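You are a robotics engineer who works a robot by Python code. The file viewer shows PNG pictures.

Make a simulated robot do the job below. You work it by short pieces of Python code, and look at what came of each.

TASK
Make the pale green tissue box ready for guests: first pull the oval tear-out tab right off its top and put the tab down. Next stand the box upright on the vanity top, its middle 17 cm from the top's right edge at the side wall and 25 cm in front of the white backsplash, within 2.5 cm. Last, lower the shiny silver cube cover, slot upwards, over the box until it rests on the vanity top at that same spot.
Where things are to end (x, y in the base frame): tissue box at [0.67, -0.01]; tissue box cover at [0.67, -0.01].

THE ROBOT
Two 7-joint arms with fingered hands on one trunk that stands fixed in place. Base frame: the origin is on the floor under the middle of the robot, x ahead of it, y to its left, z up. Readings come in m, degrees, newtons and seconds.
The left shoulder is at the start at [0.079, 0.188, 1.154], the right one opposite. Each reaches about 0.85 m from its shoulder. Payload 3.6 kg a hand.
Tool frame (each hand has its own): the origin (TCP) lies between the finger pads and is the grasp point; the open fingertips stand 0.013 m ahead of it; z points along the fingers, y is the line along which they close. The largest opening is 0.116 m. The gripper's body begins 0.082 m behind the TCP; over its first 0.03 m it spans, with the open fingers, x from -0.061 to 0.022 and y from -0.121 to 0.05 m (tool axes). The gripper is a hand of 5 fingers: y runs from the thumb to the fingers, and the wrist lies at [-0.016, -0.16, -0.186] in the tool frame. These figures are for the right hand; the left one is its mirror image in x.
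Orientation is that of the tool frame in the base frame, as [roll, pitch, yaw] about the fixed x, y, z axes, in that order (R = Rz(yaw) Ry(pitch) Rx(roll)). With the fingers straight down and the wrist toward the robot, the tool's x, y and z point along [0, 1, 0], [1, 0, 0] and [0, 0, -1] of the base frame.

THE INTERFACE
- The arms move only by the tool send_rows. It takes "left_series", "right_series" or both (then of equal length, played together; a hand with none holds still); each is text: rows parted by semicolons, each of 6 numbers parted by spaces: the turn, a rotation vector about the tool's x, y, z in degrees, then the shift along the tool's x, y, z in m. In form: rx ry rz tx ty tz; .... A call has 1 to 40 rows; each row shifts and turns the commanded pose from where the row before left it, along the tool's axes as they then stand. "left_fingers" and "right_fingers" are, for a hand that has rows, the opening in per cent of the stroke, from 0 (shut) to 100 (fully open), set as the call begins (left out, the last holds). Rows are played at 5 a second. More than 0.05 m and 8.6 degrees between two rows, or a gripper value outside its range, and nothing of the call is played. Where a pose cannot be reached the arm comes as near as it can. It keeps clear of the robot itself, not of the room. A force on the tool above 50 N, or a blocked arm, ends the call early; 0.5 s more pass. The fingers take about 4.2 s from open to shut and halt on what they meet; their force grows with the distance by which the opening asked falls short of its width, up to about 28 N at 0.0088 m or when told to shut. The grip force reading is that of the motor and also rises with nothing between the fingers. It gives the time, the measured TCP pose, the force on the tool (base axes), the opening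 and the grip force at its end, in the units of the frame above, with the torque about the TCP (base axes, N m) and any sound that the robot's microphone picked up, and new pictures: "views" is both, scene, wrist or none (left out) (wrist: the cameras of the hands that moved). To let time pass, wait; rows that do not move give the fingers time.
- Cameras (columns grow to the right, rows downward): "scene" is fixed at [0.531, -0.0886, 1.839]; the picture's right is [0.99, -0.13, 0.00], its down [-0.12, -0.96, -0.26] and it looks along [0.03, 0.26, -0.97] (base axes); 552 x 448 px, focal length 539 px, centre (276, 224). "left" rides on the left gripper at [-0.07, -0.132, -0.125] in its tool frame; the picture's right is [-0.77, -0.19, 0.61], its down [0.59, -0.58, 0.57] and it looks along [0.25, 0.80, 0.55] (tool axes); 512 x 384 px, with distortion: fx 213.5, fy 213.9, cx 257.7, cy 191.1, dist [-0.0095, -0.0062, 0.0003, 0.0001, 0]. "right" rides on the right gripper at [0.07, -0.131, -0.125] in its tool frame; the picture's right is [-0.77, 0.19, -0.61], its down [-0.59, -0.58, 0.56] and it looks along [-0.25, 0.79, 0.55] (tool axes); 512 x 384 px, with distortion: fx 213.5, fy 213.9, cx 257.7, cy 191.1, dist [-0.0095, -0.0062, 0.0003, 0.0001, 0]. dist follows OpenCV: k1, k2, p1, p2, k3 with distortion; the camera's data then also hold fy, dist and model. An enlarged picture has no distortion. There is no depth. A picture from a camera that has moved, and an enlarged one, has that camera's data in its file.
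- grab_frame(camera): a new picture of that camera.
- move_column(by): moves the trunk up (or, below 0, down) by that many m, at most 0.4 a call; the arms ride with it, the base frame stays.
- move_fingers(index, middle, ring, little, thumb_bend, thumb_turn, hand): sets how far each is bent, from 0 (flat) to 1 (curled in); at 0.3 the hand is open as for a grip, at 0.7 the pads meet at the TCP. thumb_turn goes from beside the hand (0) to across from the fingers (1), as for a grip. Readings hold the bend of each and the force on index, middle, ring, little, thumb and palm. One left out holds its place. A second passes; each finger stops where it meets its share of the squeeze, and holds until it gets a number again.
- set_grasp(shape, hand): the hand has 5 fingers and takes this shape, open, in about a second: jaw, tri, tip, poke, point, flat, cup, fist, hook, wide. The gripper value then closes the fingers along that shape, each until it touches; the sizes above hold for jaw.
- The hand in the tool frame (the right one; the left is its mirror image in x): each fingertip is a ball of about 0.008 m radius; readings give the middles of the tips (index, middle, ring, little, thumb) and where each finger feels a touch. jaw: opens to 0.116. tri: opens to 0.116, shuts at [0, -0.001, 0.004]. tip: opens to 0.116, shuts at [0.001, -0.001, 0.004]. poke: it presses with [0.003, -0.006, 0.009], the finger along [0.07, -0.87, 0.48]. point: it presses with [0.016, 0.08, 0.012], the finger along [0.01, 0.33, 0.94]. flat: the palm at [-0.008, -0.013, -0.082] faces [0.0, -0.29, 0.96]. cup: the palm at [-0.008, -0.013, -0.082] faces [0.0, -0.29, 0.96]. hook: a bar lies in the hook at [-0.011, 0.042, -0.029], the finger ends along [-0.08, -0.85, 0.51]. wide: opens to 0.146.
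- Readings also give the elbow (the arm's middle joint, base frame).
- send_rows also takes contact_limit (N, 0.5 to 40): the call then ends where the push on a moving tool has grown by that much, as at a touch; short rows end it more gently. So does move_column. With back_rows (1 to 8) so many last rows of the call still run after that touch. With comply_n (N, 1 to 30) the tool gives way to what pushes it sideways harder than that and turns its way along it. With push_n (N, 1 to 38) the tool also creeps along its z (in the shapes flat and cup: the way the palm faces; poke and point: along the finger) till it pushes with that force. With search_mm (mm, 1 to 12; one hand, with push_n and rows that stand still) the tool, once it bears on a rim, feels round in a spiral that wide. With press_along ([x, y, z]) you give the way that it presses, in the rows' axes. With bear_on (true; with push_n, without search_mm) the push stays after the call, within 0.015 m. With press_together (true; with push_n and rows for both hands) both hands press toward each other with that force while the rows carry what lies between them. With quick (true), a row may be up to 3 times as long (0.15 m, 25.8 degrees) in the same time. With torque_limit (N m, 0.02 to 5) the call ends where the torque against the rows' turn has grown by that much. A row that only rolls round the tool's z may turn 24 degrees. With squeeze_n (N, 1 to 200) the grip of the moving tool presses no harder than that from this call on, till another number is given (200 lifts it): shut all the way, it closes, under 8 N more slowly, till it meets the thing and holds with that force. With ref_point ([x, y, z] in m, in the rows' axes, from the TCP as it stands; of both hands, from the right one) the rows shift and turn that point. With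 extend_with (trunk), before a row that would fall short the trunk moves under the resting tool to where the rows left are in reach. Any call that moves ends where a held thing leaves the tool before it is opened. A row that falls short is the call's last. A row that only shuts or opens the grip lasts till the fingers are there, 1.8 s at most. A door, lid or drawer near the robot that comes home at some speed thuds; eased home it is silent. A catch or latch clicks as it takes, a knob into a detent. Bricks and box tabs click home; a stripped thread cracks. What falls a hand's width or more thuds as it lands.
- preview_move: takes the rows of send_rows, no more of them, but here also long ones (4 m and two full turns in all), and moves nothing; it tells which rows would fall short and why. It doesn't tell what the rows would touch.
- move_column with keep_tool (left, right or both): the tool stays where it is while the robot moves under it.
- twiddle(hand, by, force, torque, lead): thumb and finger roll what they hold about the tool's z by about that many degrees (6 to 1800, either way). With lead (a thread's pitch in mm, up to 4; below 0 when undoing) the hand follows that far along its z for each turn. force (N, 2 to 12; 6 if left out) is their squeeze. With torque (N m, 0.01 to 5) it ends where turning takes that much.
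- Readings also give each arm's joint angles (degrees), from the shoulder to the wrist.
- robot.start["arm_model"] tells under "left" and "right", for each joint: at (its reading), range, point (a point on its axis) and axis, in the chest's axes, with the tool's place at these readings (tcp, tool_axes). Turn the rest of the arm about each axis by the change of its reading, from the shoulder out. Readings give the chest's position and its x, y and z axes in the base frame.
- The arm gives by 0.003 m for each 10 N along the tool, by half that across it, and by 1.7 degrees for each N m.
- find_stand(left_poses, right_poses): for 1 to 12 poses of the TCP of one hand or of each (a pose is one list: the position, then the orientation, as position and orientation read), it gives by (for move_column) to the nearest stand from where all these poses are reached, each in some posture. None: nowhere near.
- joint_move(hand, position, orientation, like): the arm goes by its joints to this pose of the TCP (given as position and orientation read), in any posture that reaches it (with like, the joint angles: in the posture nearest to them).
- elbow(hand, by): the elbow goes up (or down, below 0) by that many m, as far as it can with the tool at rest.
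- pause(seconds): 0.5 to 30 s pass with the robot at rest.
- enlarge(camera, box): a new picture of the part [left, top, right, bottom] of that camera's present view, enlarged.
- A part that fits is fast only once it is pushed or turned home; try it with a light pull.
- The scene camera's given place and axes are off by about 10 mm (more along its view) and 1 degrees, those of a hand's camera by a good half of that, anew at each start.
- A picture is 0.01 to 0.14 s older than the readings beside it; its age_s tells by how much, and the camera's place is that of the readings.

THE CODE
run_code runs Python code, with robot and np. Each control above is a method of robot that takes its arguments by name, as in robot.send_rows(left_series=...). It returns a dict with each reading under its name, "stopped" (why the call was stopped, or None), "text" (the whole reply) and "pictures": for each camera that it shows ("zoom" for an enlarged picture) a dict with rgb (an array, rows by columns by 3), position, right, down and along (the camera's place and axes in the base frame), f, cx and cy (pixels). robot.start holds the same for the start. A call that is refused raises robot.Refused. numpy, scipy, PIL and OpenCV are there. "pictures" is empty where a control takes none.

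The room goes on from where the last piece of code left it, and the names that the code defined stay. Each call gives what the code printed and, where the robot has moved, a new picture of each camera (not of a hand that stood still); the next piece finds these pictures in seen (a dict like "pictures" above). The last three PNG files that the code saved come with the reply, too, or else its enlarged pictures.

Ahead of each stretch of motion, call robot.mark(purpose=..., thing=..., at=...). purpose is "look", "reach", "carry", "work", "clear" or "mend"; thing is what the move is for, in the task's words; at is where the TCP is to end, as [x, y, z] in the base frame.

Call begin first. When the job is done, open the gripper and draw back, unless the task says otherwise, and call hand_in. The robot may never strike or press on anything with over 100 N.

Request:
begin()

```text
The code runs in /workdir/runs/start0.
time_s: 0.0
left_position: [0.5395, 0.2234, 1.2056]
left_orientation: [-179.9, 0.0, 90.0]
left_wrist_force: [0.4, 0.3, -0.3]
left_torque: [-0.01, -0.04, 0.0]
left_grip_width: 0.1159
left_grip_force: 0.0
left_shape: jaw
left_bend: [0.3, 0.3, 0.3, 0.3, 0.3, 0.98]
left_finger forces: [0.1, 0.0, 0.0, 0.0, 0.1, 0.0]
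left_fingertips: [[-0.0086, 0.0658, 0.0054], [0.0095, 0.0658, 0.0053], [0.0283, 0.0665, 0.0007], [0.0439, 0.0656, -0.02], [0.0001, -0.067, 0.0036]]
left_joint angles: [75.5, 59.7, -6.9, 111.5, 60.2, -115.1, 41.0]
left_elbow: [0.311, 0.3974, 1.1563]
right_position: [0.4766, -0.1496, 1.1446]
right_orientation: [-180.0, -0.1, 90.1]
right_wrist_force: [-0.3, 0.0, -0.7]
right_torque: [0.0, 0.03, -0.02]
right_grip_width: 0.1158
right_grip_force: 0.0
right_shape: jaw
right_bend: [0.3, 0.3, 0.3, 0.3, 0.3, 0.98]
right_finger forces: [0.0, 0.0, 0.1, 0.0, 0.0, 0.1]
right_fingertips: [[0.0096, 0.0661, 0.0045], [-0.0101, 0.0658, 0.005], [-0.0286, 0.0661, -0.0006], [-0.0437, 0.0662, -0.0202], [0.0, -0.0669, 0.0037]]
right_joint angles: [76.0, 61.4, -18.2, 132.3, 66.8, -115.1, 66.5]
right_elbow: [0.3138, -0.398, 1.1611]
trunk travel left (down, up): [-0.337, 0.425]
chest position: [0.0382, 0.0006, 1.1449]
chest axes: [[0.992, 0.0004, -0.1263], [-0.0004, 1.0, 0.0], [0.1263, 0.0001, 0.992]]
at 0 s; pictures: scene, right, left
```

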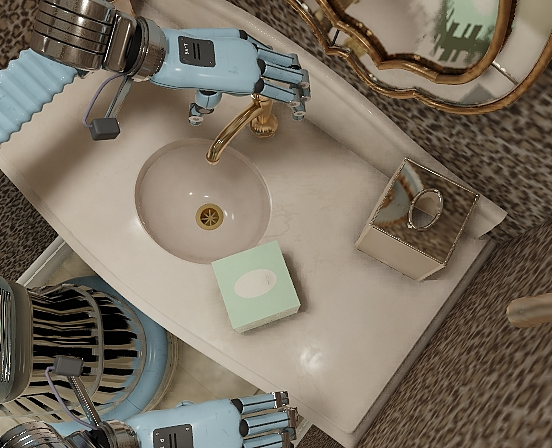

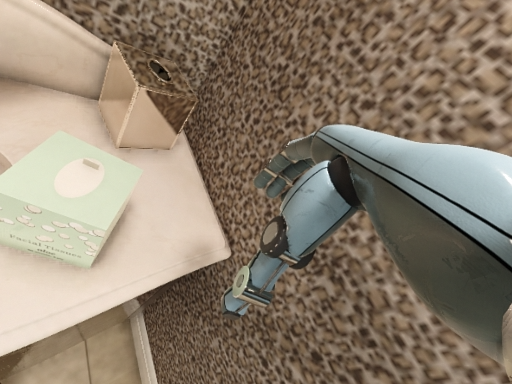

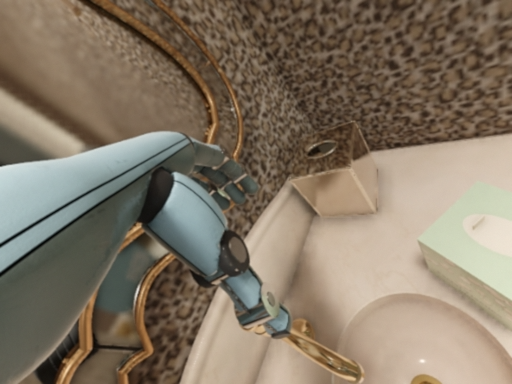

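```python
from PIL import Image
import cv2, json
S=robot.start
print(S.keys())
for c,p in S['pictures'].items():
    print(c,{k:v for k,v in p.items() if k!='rgb'})
print(S['arm_model'])
z1=robot.enlarge(camera='scene',box=[195,225,315,345])
z2=robot.enlarge(camera='right',box=[0,120,160,280])
z3=robot.enlarge(camera='scene',box=[340,140,500,300])
for z in (z1,z2,z3):
    print(z['text']); print({k:(v if k!='rgb' else v.shape) for k,v in z['pictures']['zoom'].items()})
```

```text
dict_keys(['stopped', 'text', 'time_s', 'left_position', 'left_orientation', 'left_wrist_force', 'left_torque', 'left_grip_width', 'left_grip_force', 'left_shape', 'left_bend', 'left_finger forces', 'left_fingertips', 'left_joint angles', 'left_elbow', 'right_position', 'right_orientation', 'right_wrist_force', 'right_torque', 'right_grip_width', 'right_grip_force', 'right_shape', 'right_bend', 'right_finger forces', 'right_fingertips', 'right_joint angles', 'right_elbow', 'trunk travel left (down, up)', 'chest position', 'chest axes', 'pictures', 'arm_model'])
scene {'position': array([ 0.531 , -0.0886,  1.839 ]), 'right': array([ 0.9918, -0.1282,  0.    ]), 'down': array([-0.1238, -0.9577, -0.2599]), 'along': array([ 0.0333,  0.2578, -0.9656]), 'f': 538.8, 'cx': 276.0, 'cy': 224.0, 'age_s': 0.024}
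right {'position': array([ 0.3448, -0.0785,  1.2722]), 'right': array([ 0.1868, -0.7694,  0.6109]), 'down': array([-0.5765, -0.5894, -0.566 ]), 'along': array([ 0.7954, -0.2464, -0.5536]), 'f': 213.5, 'cx': 257.7, 'cy': 191.1, 'fy': 213.9, 'dist': array([-0.0095, -0.0062,  0.0003,  0.0001,  0.    ]), 'model': 'radial', 'age_s': 0.026}
left {'position': array([0.4076, 0.1546, 1.3315]), 'right': array([-0.188 , -0.7694, -0.6105]), 'down': array([-0.5783,  0.5891, -0.5644]), 'along': array([ 0.7939,  0.247 , -0.5557]), 'f': 213.5, 'cx': 257.7, 'cy': 191.1, 'fy': 213.9, 'dist': array([-0.0095, -0.0062,  0.0003,  0.0001,  0.    ]), 'model': 'radial', 'age_s': 0.041}
{'left': {'at': [75.46, 59.66, -6.88, 111.51, 60.24, -115.06, 40.96], 'range': [[-66.0, 170.0], [-23.0, 147.0], [-147.0, 147.0], [2.0, 144.0], [-164.0, 164.0], [-115.0, 115.0], [-172.0, 172.0]], 'point': [[0.0196, 0.1245, 0.0001], [0.039, 0.1881, 0.0145], [0.1059, 0.2536, 0.0166], [0.2713, 0.3959, 0.0471], [0.2981, 0.3563, 0.1311], [0.3065, 0.24, 0.2885], [0.3516, 0.24, 0.2571]], 'axis': [[0.0001, -0.9553, -0.2956], [0.2507, -0.2861, 0.9248], [-0.714, -0.6998, -0.0229], [0.619, -0.6156, -0.4877], [-0.0426, 0.5937, -0.8036], [-0.3735, -0.7554, -0.5383], [-0.8214, -0.0004, 0.5704]], 'slides': [False, False, False, False, False, False, False], 'tcp': [0.4887, 0.2239, 0.1237], 'tool_axes': [[-0.0006, 1.0, -0.0001], [0.9921, 0.0006, 0.1257], [0.1257, 0.0, -0.9921]]}, 'right': {'at': [75.97, 61.4, -18.16, 132.29, 66.84, -115.06, 66.48], 'range': [[-66.0, 170.0], [-23.0, 147.0], [-147.0, 147.0], [2.0, 144.0], [-164.0, 164.0], [-115.0, 115.0], [-172.0, 172.0]], 'point': [[0.0196, -0.1246, 0.0001], [0.0391, -0.1881, 0.0146], [0.1042, -0.2553, 0.0184], [0.2689, -0.3983, 0.0495], [0.2795, -0.328, 0.115], [0.2517, -0.1653, 0.2205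], [0.2969, -0.1653, 0.1891]], 'axis': [[-0.0001, -0.9553, 0.2955], [-0.2421, -0.2867, -0.9269], [0.6954, -0.7175, 0.0403], [-0.5675, -0.5139, 0.6433], [-0.1418, 0.8306, 0.5385], [0.5226, -0.3992, 0.7534], [0.8216, -0.0002, -0.57]], 'slides': [False, False, False, False, False, False, False], 'tcp': [0.4341, -0.1492, 0.0558], 'tool_axes': [[0.0002, 1.0, 0.0], [0.992, -0.0002, 0.1262], [0.1262, -0.0001, -0.992]]}}
3.73 times; it has an f, cx and cy of its own
{'position': array([ 0.531 , -0.0886,  1.839 ]), 'right': array([ 0.9918, -0.1282,  0.    ]), 'down': array([-0.1238, -0.9577, -0.2599]), 'along': array([ 0.0333,  0.2578, -0.9656]), 'f': 2011.5, 'cx': 354.4, 'cy': -3.7, 'age_s': 0.024, 'rgb': (448, 552, 3)}
2.32 times; it has an f, cx and cy of its own
{'position': array([ 0.3448, -0.0785,  1.2722]), 'right': array([ 0.1868, -0.7694,  0.6109]), 'down': array([-0.5765, -0.5894, -0.566 ]), 'along': array([ 0.7954, -0.2464, -0.5536]), 'f': 495.7, 'cx': 644.3, 'cy': 170.6, 'age_s': 0.026, 'rgb': (384, 512, 3)}
2.80 times; it has an f, cx and cy of its own
{'position': array([ 0.531 , -0.0886,  1.839 ]), 'right': array([ 0.9918, -0.1282,  0.    ]), 'down': array([-0.1238, -0.9577, -0.2599]), 'along': array([ 0.0333,  0.2578, -0.9656]), 'f': 1508.6, 'cx': -127.2, 'cy': 235.2, 'age_s': 0.024, 'rgb': (448, 552, 3)}
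at 0 s; pictures: 002_zoom.png, 003_zoom.png, 004_zoom.png
```

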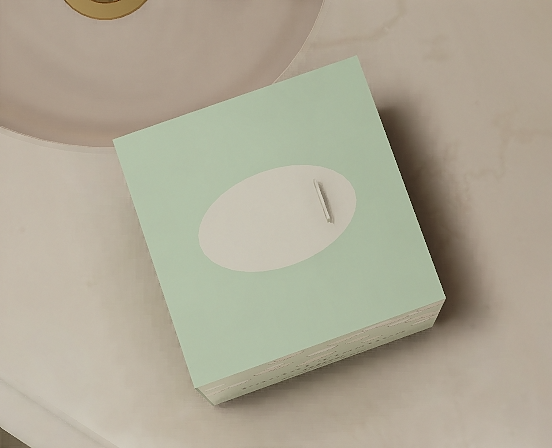

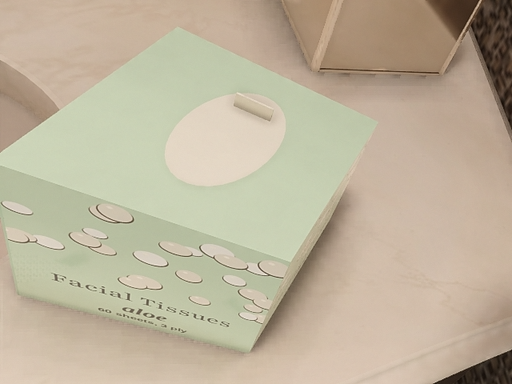

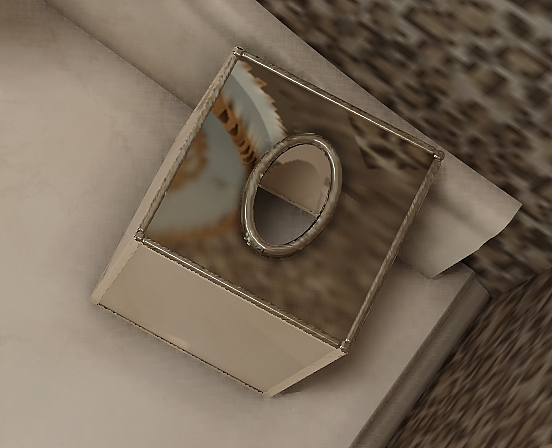

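```python
from scipy.spatial.transform import Rotation as Rot
np.set_printoptions(precision=4,suppress=True)
def ray(p,uv):
    u,v=uv
    if 'dist' in p and p['dist'] is not None:
        K=np.array([[p['f'],0,p['cx']],[0,p.get('fy',p['f']),p['cy']],[0,0,1]])
        x,y=cv2.undistortPoints(np.array([[[u,v]]],float),K,np.array(p['dist'])).ravel()
    else:
        x,y=(u-p['cx'])/p['f'],(v-p['cy'])/p['f']
    d=p['along']+x*p['right']+y*p['down']
    return np.array(p['position']),d/np.linalg.norm(d)
def tri(*obs):
    A=np.zeros((3,3));b=np.zeros(3);rs=[]
    for p,uv in obs:
        o,d=ray(p,uv);M=np.eye(3)-np.outer(d,d);A+=M;b+=M@o;rs.append((o,M))
    X=np.linalg.solve(A,b)
    return X,np.array([np.linalg.norm(M@(X-o)) for o,M in rs])
def onz(p,uv,z):
    o,d=ray(p,uv);return o+d*(z-o[2])/d[2]
def proj(p,X):
    d=np.array(X)-p['position'];z=d@p['along'];x=d@p['right']/z;y=d@p['down']/z
    if 'dist' in p:
        k1,k2,p1,p2,k3=p['dist'];r2=x*x+y*y;s=1+k1*r2+k2*r2*r2
        x,y=x*s+2*p1*x*y+p2*(r2+2*x*x),y*s+p1*(r2+2*y*y)+2*p2*x*y
    return np.array([p['cx']+p['f']*x,p['cy']+p.get('fy',p['f'])*y])
def zoom(c,box):
    return robot.enlarge(camera=c,box=box)['pictures']['zoom']
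Z1,Z2,Z3=[z['pictures']['zoom'] for z in (z1,z2,z3)]
for n,a,b in [('NW',(113,140),(-8,160)),('NE',(358,55),(178,27)),('SE',(446,297),(378,122)),('SW',(194,388),(291,262)),('SWb',(215,405),(250,352)),('flapN',(315,180),(235,94)),('flapS',(329,221),(274,110))]:
    print(n,*tri((Z1,a),(Z2,b)))
Z4=zoom('left',[400,170,512,330])
Z5=zoom('left',[280,110,400,230])
Z6=zoom('right',[90,30,210,160])
```

```text
NW [0.4539 0.0806 1.0052] [0.0051 0.0051]
NE [0.5599 0.1039 1.0069] [0.0042 0.0042]
SE [ 0.5812 -0.0033  1.0118] [0.0044 0.0044]
SW [ 0.4752 -0.0277  1.0145] [0.0053 0.0053]
SWb [ 0.4756 -0.0276  0.8964] [0.0057 0.0057]
flapN [0.5347 0.051  1.0184] [0.004 0.004]
flapS [0.5381 0.0328 1.0206] [0.0042 0.0042]
at 0 s; pictures: 005_zoom.png, 006_zoom.png, 007_zoom.png
```

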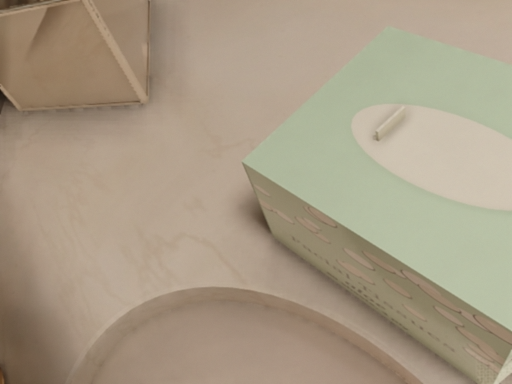

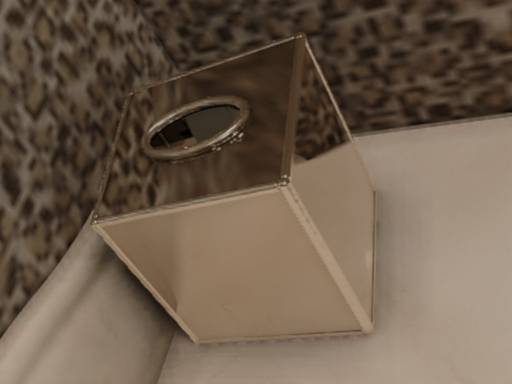

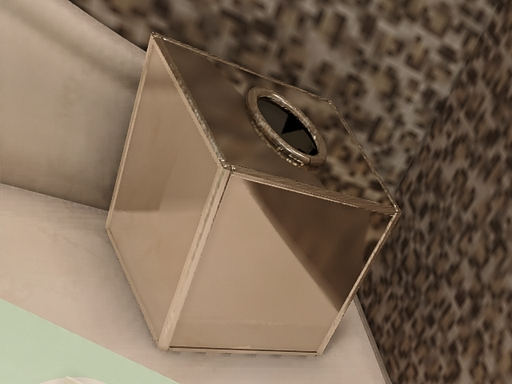

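```python
cov={'A':[(Z3,(140,236)),(Z5,(286,181)),(Z6,(226,166))],
'B':[(Z3,(238,50)),(Z5,(95,221)),(Z6,(154,35))],
'C':[(Z3,(441,155)),(Z5,(131,92)),(Z6,(331,101))],
'D':[(Z3,(344,348)),(Z5,(301,36)),(Z6,(397,211))],
'Ab':[(Z3,(94,301)),(Z5,(368,332)),(Z6,(162,348))],
'Bb':[(Z5,(196,343)),(Z6,(107,229))],
'Db':[(Z3,(268,397)),(Z5,(375,192)),(Z6,(320,355))]}
for k,o in cov.items(): print(k,*tri(*o))
print(tri((Z1,(358,55)),(Z2,(178,27)),(Z4,(243,162))))
print(tri((Z1,(446,297)),(Z2,(378,122)),(Z4,(390,27))))
def Rof(o): return Rot.from_euler('xyz',o,degrees=True).as_matrix()
def tips(r,h): return np.array(r[h+'_position'])+np.array(r[h+'_fingertips'])@Rof(r[h+'_orientation']).T
def show(p,pts,name,scale=2,rad=None):
    im=cv2.resize(np.ascontiguousarray(p['rgb']),None,fx=scale,fy=scale,interpolation=cv2.INTER_CUBIC)
    for X in pts:
        u=proj(p,X)*scale
        cv2.circle(im,(int(u[0]),int(u[1])),2,(255,0,0),-1)
        if rad: cv2.circle(im,(int(u[0]),int(u[1])),int(scale*p['f']*rad/((np.array(X)-p['position'])@p['along'])),(255,0,0),1)
    Image.fromarray(im).save(name)
Z7=zoom('scene',[180,30,320,140]);Z8=zoom('scene',[190,368,310,448])
show(Z7,tips(S,'left'),'a.png',rad=.008);show(S['pictures']['right'],tips(S,'right'),'b.png',rad=.008);show(S['pictures']['scene'],list(tips(S,'right'))+[[.67,-.01,.89]],'c.png',rad=.008)
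```

```text
A [0.7014 0.099  1.0487] [0.0043 0.0024 0.0022]
B [0.7759 0.2008 1.0473] [0.0025 0.0013 0.0013]
C [0.8739 0.1259 1.0504] [0.0013 0.0002 0.0012]
D [0.7986 0.0261 1.0498] [0.0024 0.0005 0.002 ]
Ab [0.7007 0.1002 0.8886] [0.0032 0.0011 0.004 ]
Bb [0.7813 0.2037 0.8803] [0.0012 0.0012]
Db [0.7992 0.0249 0.8901] [0.0027 0.0015 0.004 ]
(array([0.5569, 0.101 , 1.0103]), array([0.0058, 0.0037, 0.0038]))
(array([ 0.579 , -0.0044,  1.0138]), array([0.0053, 0.0039, 0.0026]))
at 0 s; pictures: a.png, b.png, c.png
```

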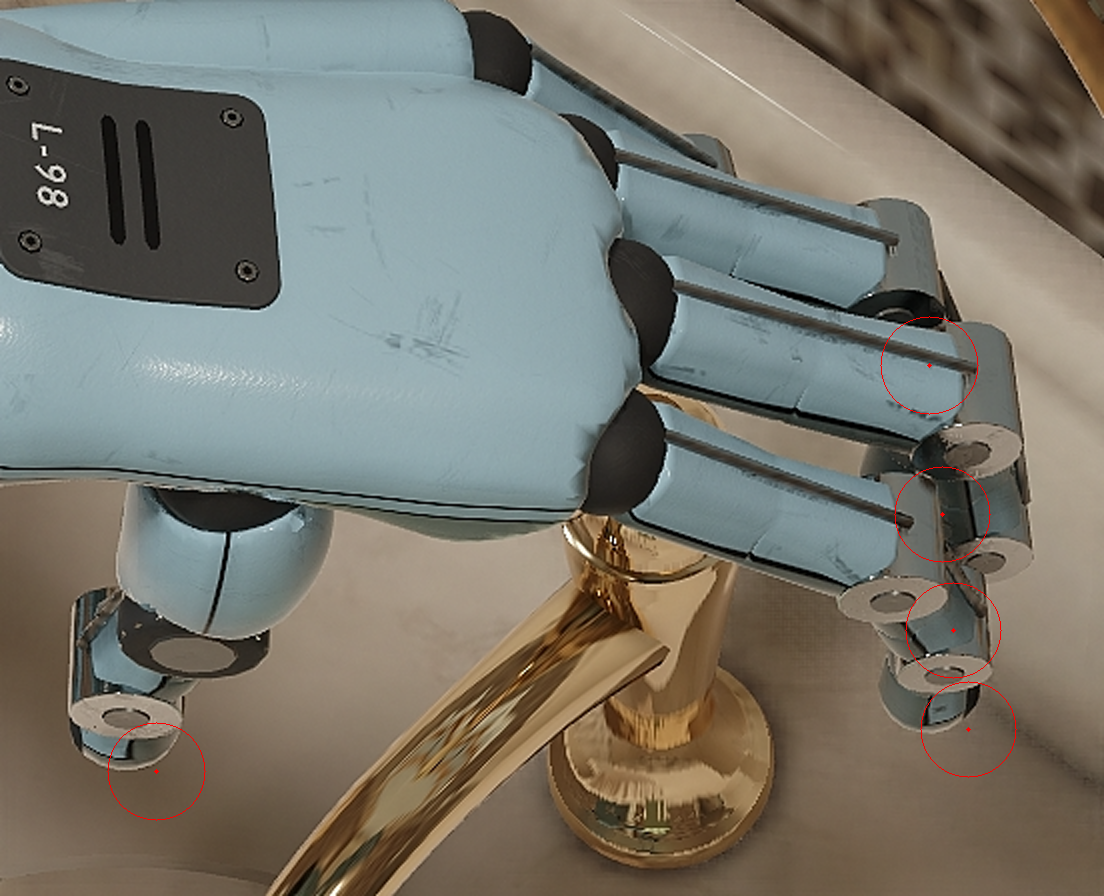

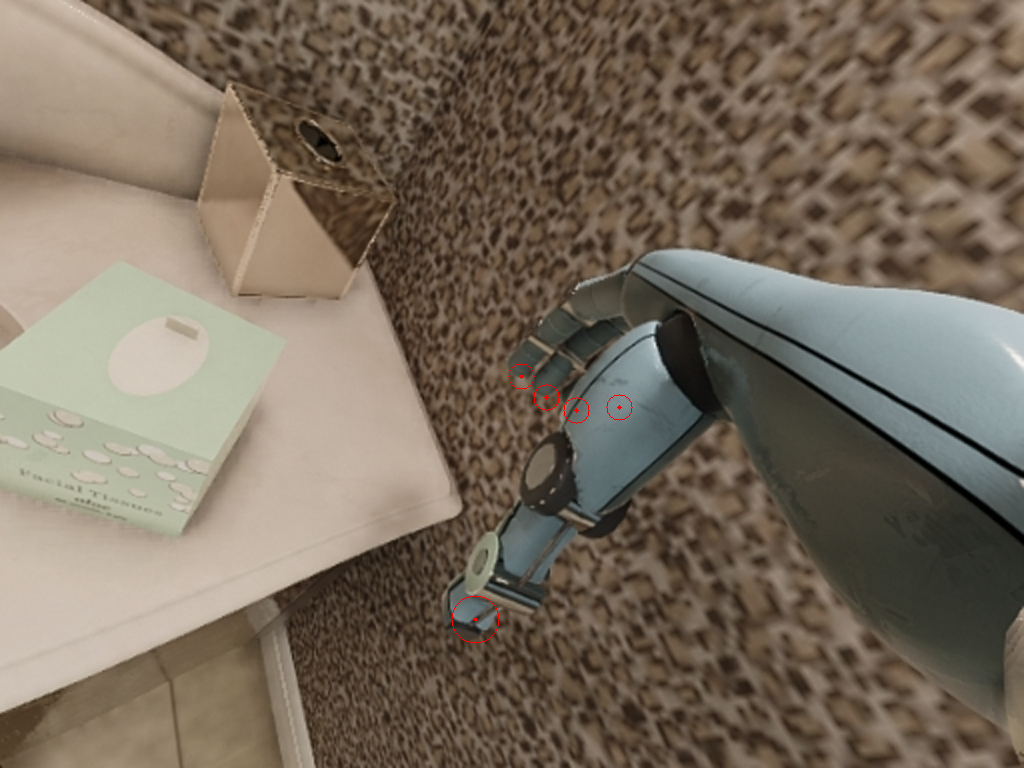

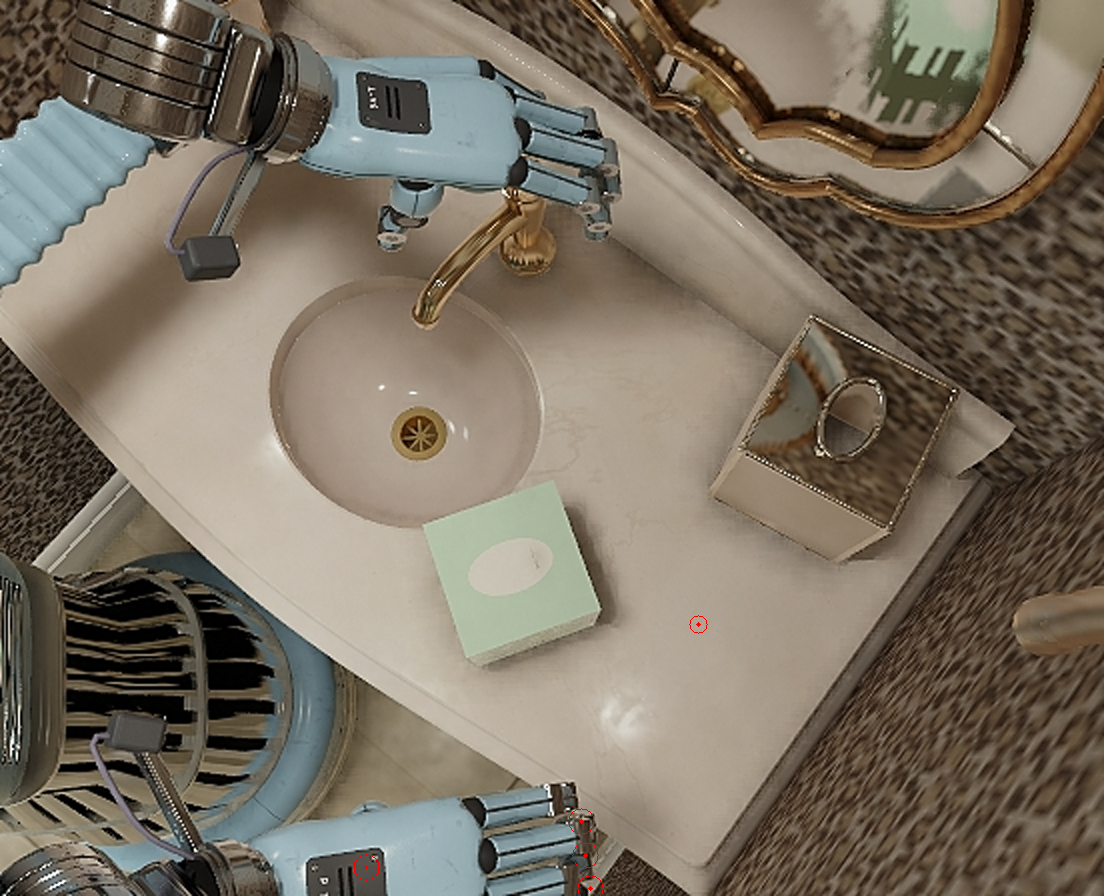

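```python
Z9=zoom('right',[200,150,330,330]);Z10=zoom('left',[190,160,320,345])
show(Z9,tips(S,'right'),'a.png',rad=.008);show(Z10,tips(S,'left'),'b.png',rad=.008)
Z11=zoom('right',[50,150,114,200]);Z12=zoom('scene',[225,258,285,308]);Z13=zoom('left',[455,205,511,255])
im=np.zeros((448,552+1024,3),np.uint8);im[:384,:512]=Z11['rgb'];im[:384,512:1024]=Z13['rgb'];im[:,1024:]=Z12['rgb'];Image.fromarray(im).save('c.png')
```

```text
at 0 s; pictures: a.png, b.png, c.png
```

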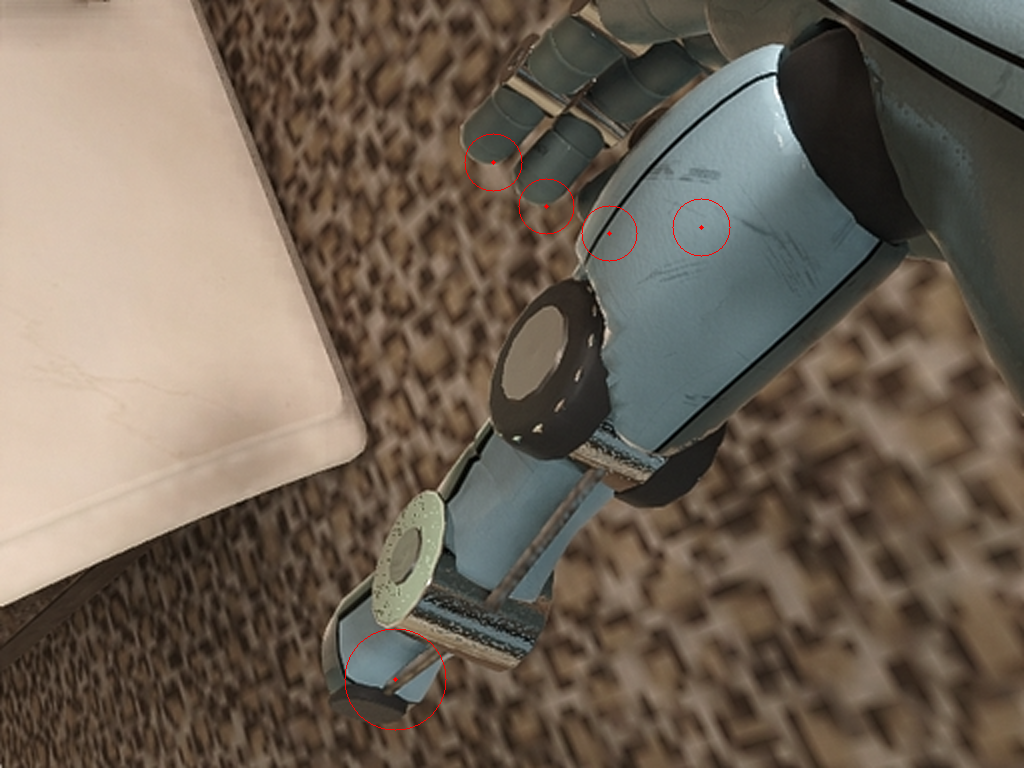

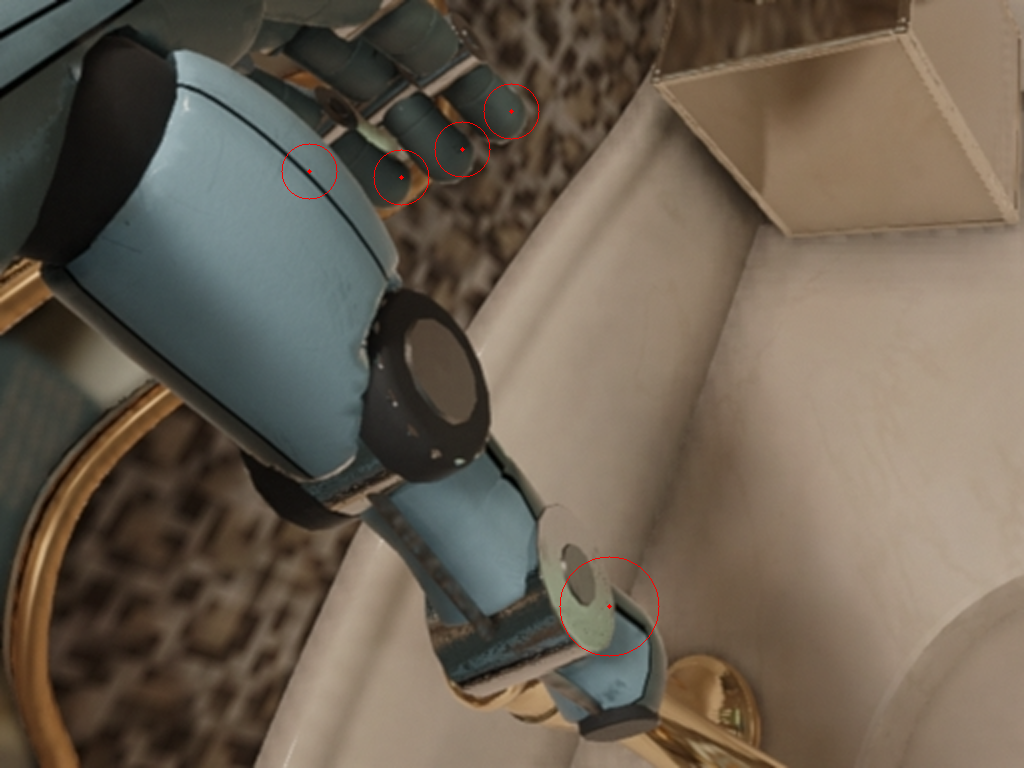

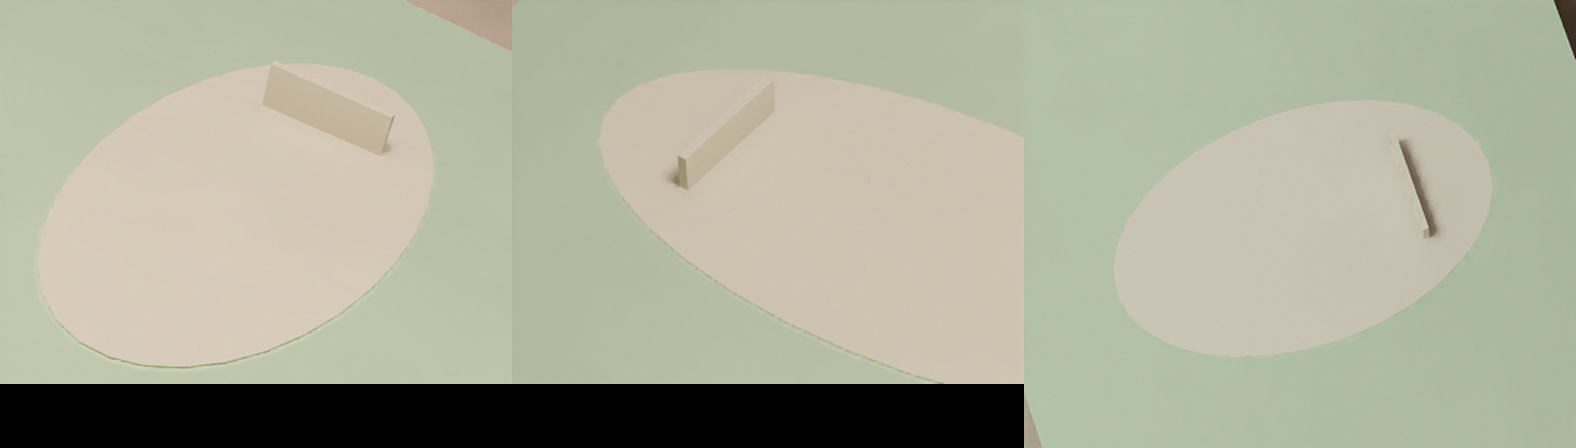

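```python
from scipy.optimize import least_squares
for z,c in [(Z1,'scene'),(Z2,'right'),(Z3,'scene'),(Z4,'left'),(Z5,'left'),(Z6,'right'),(Z7,'scene'),(Z8,'scene'),(Z9,'right'),(Z10,'left'),(Z11,'right'),(Z12,'scene'),(Z13,'left')]: z['cam']=c
for c in S['pictures']: S['pictures'][c]['cam']=c
def zoom(c,box):
    z=robot.enlarge(camera=c,box=[int(b) for b in box])['pictures']['zoom'];z['cam']=c;return z
P={};PRI={}
def par(n,v,s): P[n]=np.atleast_1d(np.array(v,float));PRI[n]=(P[n].copy(),np.ones(len(P[n]))*np.array(s))
par('scene',np.zeros(6),[.012]*3+[.007,.007,.012]);par('left',np.zeros(6),[.007]*3+[.004,.004,.006]);par('right',np.zeros(6),[.007]*3+[.004,.004,.006])
par('zt',.885,.05);par('bd',[.11,.11,.125],.02);par('box0',[.517,.038,.21],[.05,.05,.3]);par('cd',[.125,.125,.16],.02);par('cov0',[.787,.113,-.64],[.05,.05,.3]);par('flap',[.02,.009,.007,.001],[.01,.005,.005,.0005])
def corr(p,Q=None):
    Q=Q or P;c=Q[p['cam']];M=np.array([p['right'],p['down'],p['along']]).T
    M2=M@Rot.from_rotvec(c[:3]).as_matrix();q=dict(p);q['position']=p['position']+M@c[3:];q['right'],q['down'],q['along']=M2.T;return q
def Rz(a): return Rot.from_euler('z',a).as_matrix()
def cpt(pose,dim,sx,sy,sz): return lambda Q: np.array([Q[pose][0],Q[pose][1],Q['zt'][0]])+Rz(Q[pose][2])@(Q[dim]*[sx/2,sy/2,sz])
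def fpt(pose,sy,sz,sx=-1): return lambda Q: np.array([Q[pose][0],Q[pose][1],Q['zt'][0]+Q['bd'][2]])+Rz(Q[pose][2])@[Q['flap'][0]+sx*.00075,sy*Q['flap'][1],Q['flap'][3]+sz*Q['flap'][2]]
OBS=[]
def ob(n,p,uv,fn,s=1.5): OBS.append((n,p,np.array(uv,float),fn,s))
cs={'A':(-1,-1,1),'B':(-1,1,1),'C':(1,1,1),'D':(1,-1,1),'Ab':(-1,-1,0),'Bb':(-1,1,0),'Db':(1,-1,0)}
for k,o in cov.items():
    for p,uv in o: ob('cov'+k,p,uv,cpt('cov0','cd',*cs[k]),2 if len(k)==1 else 4)
for p,uv,s in [(Z1,(113,140),(-1,1,1)),(Z1,(358,55),(1,1,1)),(Z1,(446,297),(1,-1,1)),(Z1,(194,388),(-1,-1,1)),(Z1,(215,405),(-1,-1,0)),(Z1,(434,326),(1,-1,0)),
 (Z2,(178,27),(1,1,1)),(Z2,(378,122),(1,-1,1)),(Z2,(291,262),(-1,-1,1)),(Z2,(250,352),(-1,-1,0)),(Z2,(17,293),(-1,1,0)),(Z4,(243,162),(1,1,1)),(Z4,(390,27),(1,-1,1)),(Z4,(272,236),(1,1,0))]:
    ob('box'+str(s),p,uv,cpt('box0','bd',*s))
for p,uv,s in [(Z11,(272,65),(1,1)),(Z11,(262,104),(1,0)),(Z11,(391,118),(-1,1)),(Z11,(380,154),(-1,0)),(Z13,(174,158),(1,1)),(Z13,(175,189),(1,0)),(Z13,(262,81),(-1,1)),(Z13,(262,111),(-1,0)),(Z12,(399,231),(-1,1)),(Z12,(400,238),(-1,0))]:
    ob('flap',p,uv,fpt('box0',*s),2)
TR,TL=tips(S,'right'),tips(S,'left')
const=lambda X:(lambda Q:X)
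ob('ri',Z9,(245,67.5),const(TR[0]),2.5);ob('rm',Z9,(271.5,88.5),const(TR[1]),2.5)
ob('li',Z10,(250.5,57.5),const(TL[0]),2.5);ob('lm',Z10,(225,77.5),const(TL[1]),2.5)
ob('sli',Z7,(465,342),const(TL[0]),4);ob('slt',Z7,(63,360),const(TL[4]),8)
def solve(verbose=True):
    names=list(P);sz=[len(P[n]) for n in names];ix=np.cumsum([0]+sz)
    un=lambda x:{n:x[ix[i]:ix[i+1]] for i,n in enumerate(names)}
    def res(x):
        Q=un(x);r=[(Q[n]-PRI[n][0])/PRI[n][1] for n in names];cache={}
        for n,p,uv,fn,s in OBS:
            if id(p) not in cache: cache[id(p)]=corr(p,Q)
            r.append((proj(cache[id(p)],fn(Q))-uv)/s)
        return np.concatenate(r)
    o=least_squares(res,np.concatenate([P[n] for n in names]),loss='soft_l1',x_scale=.01)
    P.update(un(o.x));sd=un(np.sqrt(np.diag(np.linalg.inv(o.jac.T@o.jac))))
    if verbose:
        for n in names: print(n,P[n],'+-',sd[n])
        for n,p,uv,fn,s in OBS:
            e=proj(corr(p),fn(P))-uv
            if np.linalg.norm(e)>2*s: print('res',n,p['cam'],e)
solve()
print(fpt('box0',0,0,0)(P),fpt('box0',0,1,0)(P))
```

```text
scene [-0.0071 -0.0007 -0.0102  0.0076  0.0048 -0.0106] +- [0.0041 0.0046 0.0052 0.0037 0.0034 0.0034]
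left [ 0.0033  0.0103  0.0001  0.0001 -0.0002  0.0102] +- [0.0051 0.0056 0.0038 0.0017 0.0014 0.0019]
right [-0.004   0.0019  0.0065  0.0007  0.0063  0.0023] +- [0.0048 0.0039 0.0045 0.0014 0.0015 0.0023]
zt [0.8764] +- [0.004]
bd [0.1109 0.1109 0.1229] +- [0.0008 0.0008 0.002 ]
box0 [0.5217 0.0306 0.2224] +- [0.0017 0.0009 0.0058]
cd [0.1265 0.1272 0.1627] +- [0.0011 0.0012 0.0019]
cov0 [ 0.7984  0.1085 -0.6341] +- [0.0028 0.0015 0.0068]
flap [0.0201 0.0089 0.0099 0.0011] +- [0.0003 0.0001 0.0004 0.0004]
[0.5413 0.035  1.0004] [0.5413 0.035  1.0104]
at 0 s; pictures: none, as the robot has not moved
```

```python
sc,lc,rc=[corr(S['pictures'][c]) for c in ('scene','left','right')]
zt=P['zt'][0]
print('spout',tri((sc,(213,156)),(lc,(357,371))))
print('faucet top',tri((sc,(262,98)),(lc,(283,330))))
print('faucet base',onz(sc,(264,124),zt),onz(lc,(300,333),zt))
for n,uv in dict(frontR=(352,440),front2=(250,372),front3=(165,318),front4=(80,243),front5=(5,160),backR=(484,242),bs1=(305,119),bs2=(380,175),sinkR=(271,205),sinkF=(205,263),sinkL=(135,195),sinkB=(200,138),sinkFL=(155,240),sinkRF=(257,238),sinkRB=(255,165)).items(): print(n,onz(sc,uv,zt))
def Rdown(yaw,tilt=0):
    y=np.array([np.cos(np.radians(yaw)),np.sin(np.radians(yaw)),0]);z=np.array([0,0,-1.]);R=np.array([np.cross(y,z),y,z]).T
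    return R@Rot.from_euler('x',tilt,degrees=True).as_matrix()
def Rside(yaw,dip):
    y=np.array([np.cos(np.radians(yaw)),np.sin(np.radians(yaw)),0]);h=np.array([-y[1],y[0],0]);z=h*np.cos(np.radians(dip))+np.array([0,0,-1.])*np.sin(np.radians(dip))
    return np.array([np.cross(y,z),y,z]).T
def pose(p,R): return [float(a) for a in list(p)+list(Rot.from_matrix(R).as_euler('xyz',degrees=True))]
Lp={'pinch':pose([.541,.035,1.013],Rdown(12.7)),'pull':pose([.49,.025,1.09],Rdown(12.7)),'tabA':pose([.65,.17,.89],Rdown(12.7)),'tabB':pose([.38,.06,.89],Rdown(-36)),'cov':pose([.798,.1085,1.01],Rdown(-36.3)),'covup':pose([.78,.1,1.16],Rdown(-36.3)),'over':pose([.67,-.01,1.16],Rdown(-36.3)),'down':pose([.67,-.01,1.01],Rdown(-36.3))}
Rp={'hold':pose([.526,.01,.95],Rside(12.7,15)),'place':pose([.658,-.026,.95],Rside(-36.3,15))}
for k,v in Lp.items(): print(k,robot.find_stand(left_poses=[v])['text'])
for k,v in Rp.items(): print(k,robot.find_stand(right_poses=[v])['text'])
print(robot.find_stand(left_poses=list(Lp.values()),right_poses=list(Rp.values()))['text'])
a=zoom('left',[250,290,400,384]);b=zoom('scene',[440,220,552,380])
```

```text
spout (array([0.4716, 0.2566, 0.984 ]), array([0.0032, 0.0032]))
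faucet top (array([0.5701, 0.3722, 0.9386]), array([0.0091, 0.0091]))
faucet base [0.5701 0.3591 0.8764] [0.5733 0.3594 0.8764]
frontR [ 0.6523 -0.234   0.8764]
front2 [ 0.4931 -0.1036  0.8764]
front3 [0.3526 0.0066 0.8764]
front4 [0.206  0.1619 0.8764]
front5 [0.0673 0.3428 0.8764]
backR [0.9474 0.0758 0.8764]
bs1 [0.6513 0.3603 0.8764]
bs2 [0.7782 0.2279 0.8764]
sinkR [0.5645 0.1931 0.8764]
sinkF [0.4318 0.0973 0.8764]
sinkL [0.3116 0.2429 0.8764]
sinkB [0.4432 0.3443 0.8764]
sinkFL [0.3437 0.1512 0.8764]
sinkRF [0.5314 0.1328 0.8764]
sinkRB [0.5433 0.2762 0.8764]
pinch by: 0.0
pull by: 0.0
tabA by: 0.0
tabB by: 0.1
cov by: None
covup by: None
over by: 0.1
down by: 0.0
hold by: 0.0
place by: 0.0
by: None
at 0 s; pictures: scene, 026_zoom.png, 027_zoom.png
```

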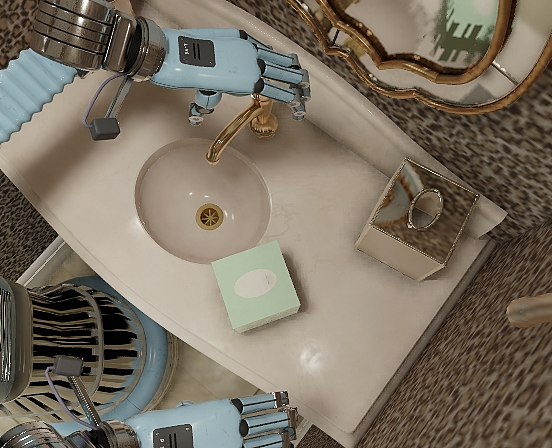

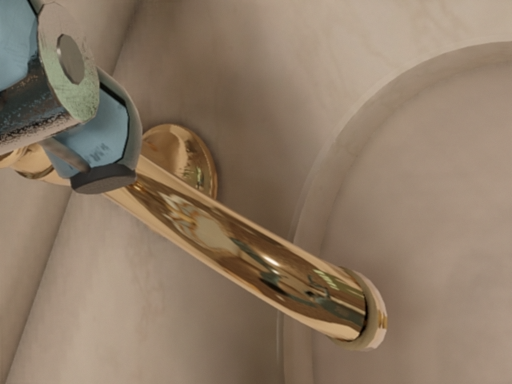

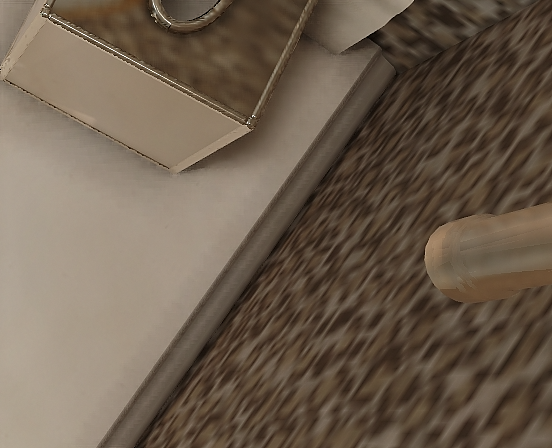

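```python
AM=S['arm_model']
def fk(h,q,st):
    m=AM[h];R=np.eye(3);t=np.zeros(3);pts=[]
    for i in range(7):
        p=np.array(m['point'][i]);a=np.array(m['axis'][i]);a=a/np.linalg.norm(a);pts.append(R@p+t)
        Ri=cv2.Rodrigues(a*np.radians(q[i]-m['at'][i]))[0];t=t+R@(p-Ri@p);R=R@Ri
    C=np.array(st['chest axes']).T;c=np.array(st['chest position'])
    return c+C@(R@np.array(m['tcp'])+t),C@R@np.array(m['tool_axes']).T,np.array([c+C@p for p in pts])
def ik(h,p,R,st,q0=None):
    rg=np.array(AM[h]['range']);q0=np.clip(np.array(q0 if q0 is not None else st[h+'_joint angles']),rg[:,0]+1,rg[:,1]-1)
    def f(q):
        a,b,_=fk(h,q,st);return np.r_[(a-p)*1000,Rot.from_matrix(R.T@b).as_rotvec()*200,(q-q0)*.003]
    o=least_squares(f,q0,bounds=(rg[:,0],rg[:,1]));return o.x.round(0),round(float(np.linalg.norm(o.fun[:6])),1),fk(h,o.x,st)[2][[3,5]].round(3).tolist()
def cur(st,h): return np.array(st[h+'_position']),Rof(st[h+'_orientation'])
from scipy.spatial.transform import Slerp
def torows(p0,R0,poses):
    rows=[]
    for p,R in poses:
        rows.append(np.r_[Rot.from_matrix(R0.T@R).as_rotvec(degrees=True),R0.T@(np.array(p)-p0)]);p0,R0=np.array(p),R
    return '; '.join(' '.join('%.5f'%x for x in r) for r in rows)
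for h in ('left','right'):
  for dip in (90,75,60,45,30):
    for z in (1.01,1.16):
        R=Rside(-36.3,dip);p=np.array([.798,.1085,z])+R[:,0]*[1,1,0]*0
        print(h,dip,z,ik(h,p,R,S),robot.find_stand(**{h+'_poses':[pose(p,R)]})['text'])
for k,v in Lp.items(): print(k,ik('left',np.array(v[:3]),Rof(v[3:]),S))
for k,v in Rp.items(): print(k,ik('right',np.array(v[:3]),Rof(v[3:]),S))
print(robot.preview_move(left_series=torows(*cur(S,'left'),[([.541,.035,1.03],Rdown(12.7))]),right_series=torows(*cur(S,'right'),[([.526,.01,.95],Rside(12.7,15))]))['text'])
```

```text
left 90 1.01 (array([ 90.,  25., -14.,  21.,  60., -63., -37.]), 0.0, [[0.392, 0.216, 1.156], [0.679, 0.216, 1.196]]) by: None
left 90 1.16 (array([111.,  32., -81.,  11., 124., -62., -35.]), 15.2, [[0.38, 0.2, 1.255], [0.657, 0.214, 1.337]]) by: None
left 75 1.01 (array([ 80.,  30., -26.,  48.,  52., -61., -23.]), 0.0, [[0.383, 0.25, 1.109], [0.65, 0.177, 1.194]]) by: -0.1
left 75 1.16 (array([102.,  28., -21.,  26.,  53., -69., -32.]), 0.0, [[0.386, 0.206, 1.229], [0.65, 0.177, 1.344]]) by: None
left 60 1.01 (array([ 78.,  33., -36.,  61.,  42., -58., -14.]), 0.0, [[0.376, 0.269, 1.097], [0.622, 0.14, 1.18]]) by: -0.1
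left 60 1.16 (array([ 95.,  32., -31.,  49.,  47., -69., -23.]), 0.0, [[0.388, 0.237, 1.19], [0.622, 0.14, 1.33]]) by: 0.1
left 45 1.01 (array([ 77.,  36., -46.,  70.,  28., -57.,  -6.]), 0.0, [[0.373, 0.278, 1.093], [0.598, 0.106, 1.153]]) by: -0.1
left 45 1.16 (array([ 92.,  36., -40.,  63.,  38., -67., -18.]), 0.0, [[0.386, 0.255, 1.174], [0.598, 0.106, 1.303]]) by: 0.0
left 30 1.01 (array([ 77.,  36., -55.,  75.,  13., -57.,   1.]), 0.0, [[0.371, 0.28, 1.089], [0.578, 0.08, 1.117]]) by: -0.1
left 30 1.16 (array([ 90.,  38., -48.,  72.,  27., -65., -13.]), 0.0, [[0.383, 0.267, 1.165], [0.578, 0.08, 1.267]]) by: 0.0
right 90 1.01 (array([108.,  -5., -89.,  11.,  60., -66.,  82.]), 57.9, [[0.346, -0.019, 1.172], [0.592, 0.134, 1.178]]) by: None
right 90 1.16 (array([121.,  -1., -88.,  11.,  67., -71.,  73.]), 70.7, [[0.337, -0.022, 1.241], [0.576, 0.127, 1.308]]) by: None
right 75 1.01 (array([107.,  -4., -89.,  11.,  62., -61.,  91.]), 29.7, [[0.349, -0.024, 1.17], [0.598, 0.123, 1.174]]) by: None
right 75 1.16 (array([120.,   1., -89.,  11.,  70., -66.,  82.]), 42.5, [[0.341, -0.028, 1.241], [0.584, 0.115, 1.309]]) by: None
right 60 1.01 (array([105.,  -4., -82.,  11.,  54., -55., 101.]), 2.1, [[0.352, -0.029, 1.163], [0.603, 0.115, 1.162]]) by: None
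right 60 1.16 (array([119.,   1., -89.,  11.,  72., -61.,  92.]), 14.0, [[0.345, -0.033, 1.239], [0.591, 0.105, 1.303]]) by: None
right 45 1.01 (array([ 87.,   7., -48.,  46.,  10., -64., 116.]), 0.0, [[0.379, -0.114, 1.099], [0.584, 0.088, 1.13]]) by: -0.2
right 45 1.16 (array([103.,   9., -45.,  39.,  22., -69., 106.]), 0.0, [[0.38, -0.098, 1.193], [0.584, 0.088, 1.28]]) by: None
right 30 1.01 (array([ 77.,   9., -44.,  57.,  -4., -58., 129.]), 0.0, [[0.371, -0.142, 1.051], [0.569, 0.067, 1.089]]) by: -0.2
right 30 1.16 (array([ 92.,  13., -40.,  57.,  10., -67., 119.]), 0.0, [[0.389, -0.137, 1.138], [0.569, 0.067, 1.239]]) by: 0.0
pinch (array([  78.,   39.,  -51.,  120.,   37., -115.,   86.]), 0.0, [[0.372, 0.289, 1.105], [0.381, 0.016, 1.199]])
pull (array([ 100.,   45.,  -58.,  125.,   61., -115.,  102.]), 0.0, [[0.37, 0.288, 1.225], [0.33, 0.006, 1.276]])
tabA (array([ 51.,  42., -34., 102.,  19., -85.,  58.]), 0.0, [[0.296, 0.349, 0.994], [0.49, 0.151, 1.076]])
tabB (array([  15.,   -1.,   -0.,  144.,   26., -111.,  -15.]), 24.5, [[0.132, 0.182, 0.837], [0.295, 0.173, 1.076]])
cov (array([ 90.,  25., -14.,  21.,  60., -63., -37.]), 0.0, [[0.392, 0.216, 1.156], [0.679, 0.216, 1.196]])
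covup (array([111.,  31., -72.,  11., 115., -66., -34.]), 3.9, [[0.379, 0.197, 1.259], [0.655, 0.207, 1.344]])
over (array([ 88.,  30., -22.,  74.,  57., -87.,   9.]), 0.0, [[0.389, 0.241, 1.153], [0.551, 0.098, 1.346]])
down (array([ 70.,  30., -28.,  85.,  51., -75.,  11.]), 0.0, [[0.365, 0.269, 1.055], [0.551, 0.098, 1.196]])
hold (array([ 20.,  23.,  -8., 113.,  68., -48.,  43.]), 0.0, [[0.163, -0.3, 0.866], [0.41, -0.205, 0.983]])
place (array([ 31.,  18., -28., 107., -22., -53., 124.]), 0.0, [[0.218, -0.258, 0.877], [0.42, -0.08, 0.983]])
every row is in reach
left fingertips at the last pose, as now bent (base frame): [[0.607, 0.041, 1.025], [0.603, 0.06, 1.025], [0.599, 0.077, 1.03], [0.595, 0.093, 1.05], [0.475, 0.021, 1.026]]
right fingertips at the last pose, as now bent (base frame): [[0.588, 0.031, 0.958], [0.589, 0.027, 0.939], [0.592, 0.017, 0.923], [0.597, -0.006, 0.913], [0.459, -0.001, 0.949]]
at 0 s; pictures: scene
```

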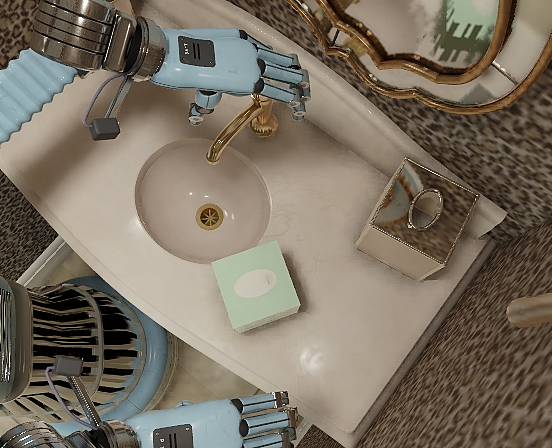

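```python
from scipy.interpolate import CubicSpline
st=S
def path(h,wps,n=None,v=.03,w=6.5,ease=True):
    p0,R0=cur(st,h);ps=np.array([p0]+[np.array(a) for a,_ in wps]);Rs=Rot.from_matrix([R0]+[b for _,b in wps])
    d=np.maximum(np.linalg.norm(np.diff(ps,axis=0),axis=1)/v,np.degrees((Rs[:-1].inv()*Rs[1:]).magnitude())/w)+1e-6
    s=np.r_[0,np.cumsum(d)]
    if n is None: n=max(2,int(np.ceil(s[-1]*(1.4 if ease else 1))))
    u=np.arange(1,n+1)/n
    if ease: u=.3*u+.7*(3*u*u-2*u**3)
    u=np.clip(u*s[-1],0,s[-1]);cs_=CubicSpline(s,ps,bc_type='natural');sl=Slerp(s,Rs)
    return [(cs_(t),sl(t).as_matrix()) for t in u]
def rep(r,hs=('left','right')):
    print('t',r['time_s'],'stopped:',r['stopped'])
    for h in hs:
        print(h,r[h+'_position'],r[h+'_orientation'],'F',r[h+'_wrist_force'],'T',r[h+'_torque'],'w',r[h+'_grip_width'],'gf',r[h+'_grip_force'],'ff',r[h+'_finger forces'],'q',r[h+'_joint angles'])
    known=set(S.keys())
    for l in r['text'].split('\n'):
        if l.split(':')[0] not in known: print('  >',l)
def go(left=None,right=None,n=None,v=.03,w=6.5,ease=True,preview=False,**kw):
    global st
    W={h:x for h,x in (('left',left),('right',right)) if x}
    if n is None: n=max(len(path(h,x,None,v,w,ease)) for h,x in W.items())
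    a={h+'_series':torows(*cur(st,h),path(h,x,n,v,w,ease)) for h,x in W.items()}
    if preview:
        t=robot.preview_move(**a)['text'];print(n,t);return 'every row is in reach' in t
    st=robot.send_rows(**a,**kw);rep(st,W);return st
def still(h,n,**kw):
    global st
    st=robot.send_rows(**{h+'_series':'; '.join(['0 0 0 0 0 0']*n)},**kw);rep(st,[h]);return st
by=np.degrees(P['box0'][2]);bx_=Rz(P['box0'][2])[:,0];by_=Rz(P['box0'][2])[:,1]
RH=Rside(by,15);pH=np.r_[P['box0'][:2],.955]-.0335*by_
pF=fpt('box0',0,0,0)(P)
Lw=[(pF+[0,0,.065],Rdown(by))];Rw=[(pH-.06*RH[:,2],RH)]
if go(Lw,Rw,preview=True):
    robot.mark(purpose='reach',thing='tissue box and its oval tear-out tab',at=[float(x) for x in Rw[0][0]])
    st=robot.set_grasp(shape='wide',hand='right');st=robot.set_grasp(shape='tip',hand='left')
    print(st['left_fingertips'])
    go(Lw,Rw,left_fingers=22)
    print(st['left_fingertips'],st['right_fingertips'],st['left_bend'],st['right_bend'])
```

```text
17 every row is in reach
left fingertips at the last pose, as now bent (base frame): [[0.607, 0.041, 1.061], [0.603, 0.06, 1.061], [0.599, 0.077, 1.066], [0.595, 0.093, 1.086], [0.476, 0.021, 1.062]]
right fingertips at the last pose, as now bent (base frame): [[0.604, -0.037, 0.978], [0.605, -0.042, 0.96], [0.607, -0.051, 0.944], [0.612, -0.074, 0.934], [0.475, -0.069, 0.97]]
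[[-0.0001, 0.0655, 0.0041], [0.0092, -0.0202, -0.0392], [0.0269, -0.0248, -0.0473], [0.0379, -0.028, -0.0522], [0.0001, -0.067, 0.0036]]
t 5.9 stopped: None
left [0.5404, 0.0351, 1.065] [179.8, -0.3, 102.7] F [-0.2, 0.1, -0.3] T [-0.03, 0.04, 0.01] w 0.0261 gf 0.0 ff [0.0, 0.0, 0.1, 0.0, 0.0, 0.0] q [100.7, 49.2, -67.3, 118.7, 57.2, -103.0, 97.7]
right [0.5422, -0.0583, 0.9719] [179.7, -74.8, 103.1] F [-0.7, -0.2, 0.1] T [0.01, 0.04, 0.02] w 0.1458 gf 0.1 ff [0.0, 0.0, 0.0, 0.1, 0.0, 0.0] q [21.6, 37.3, -6.7, 109.3, 85.4, -44.2, 39.4]
  > left joints allow a turn about the tool's z of: [140.0, -90.0]
  > right joints allow a turn about the tool's z of: [130.0, -80.0]
[[-0.0004, 0.0213, 0.0052], [0.01, -0.0198, -0.0416], [0.026, -0.0258, -0.0506], [0.037, -0.0285, -0.06], [-0.0009, -0.0227, 0.0034]] [[0.0091, 0.081, -0.0049], [-0.01, 0.0803, -0.005], [-0.0283, 0.0812, -0.0094], [-0.045, 0.0767, -0.0324], [-0.0004, -0.0809, -0.0038]] [0.61, 0.92, 0.95, 0.96, 0.6, 1.0] [0.22, 0.23, 0.22, 0.16, 0.38, 0.97]
at 6 s; pictures: scene, right, left
```

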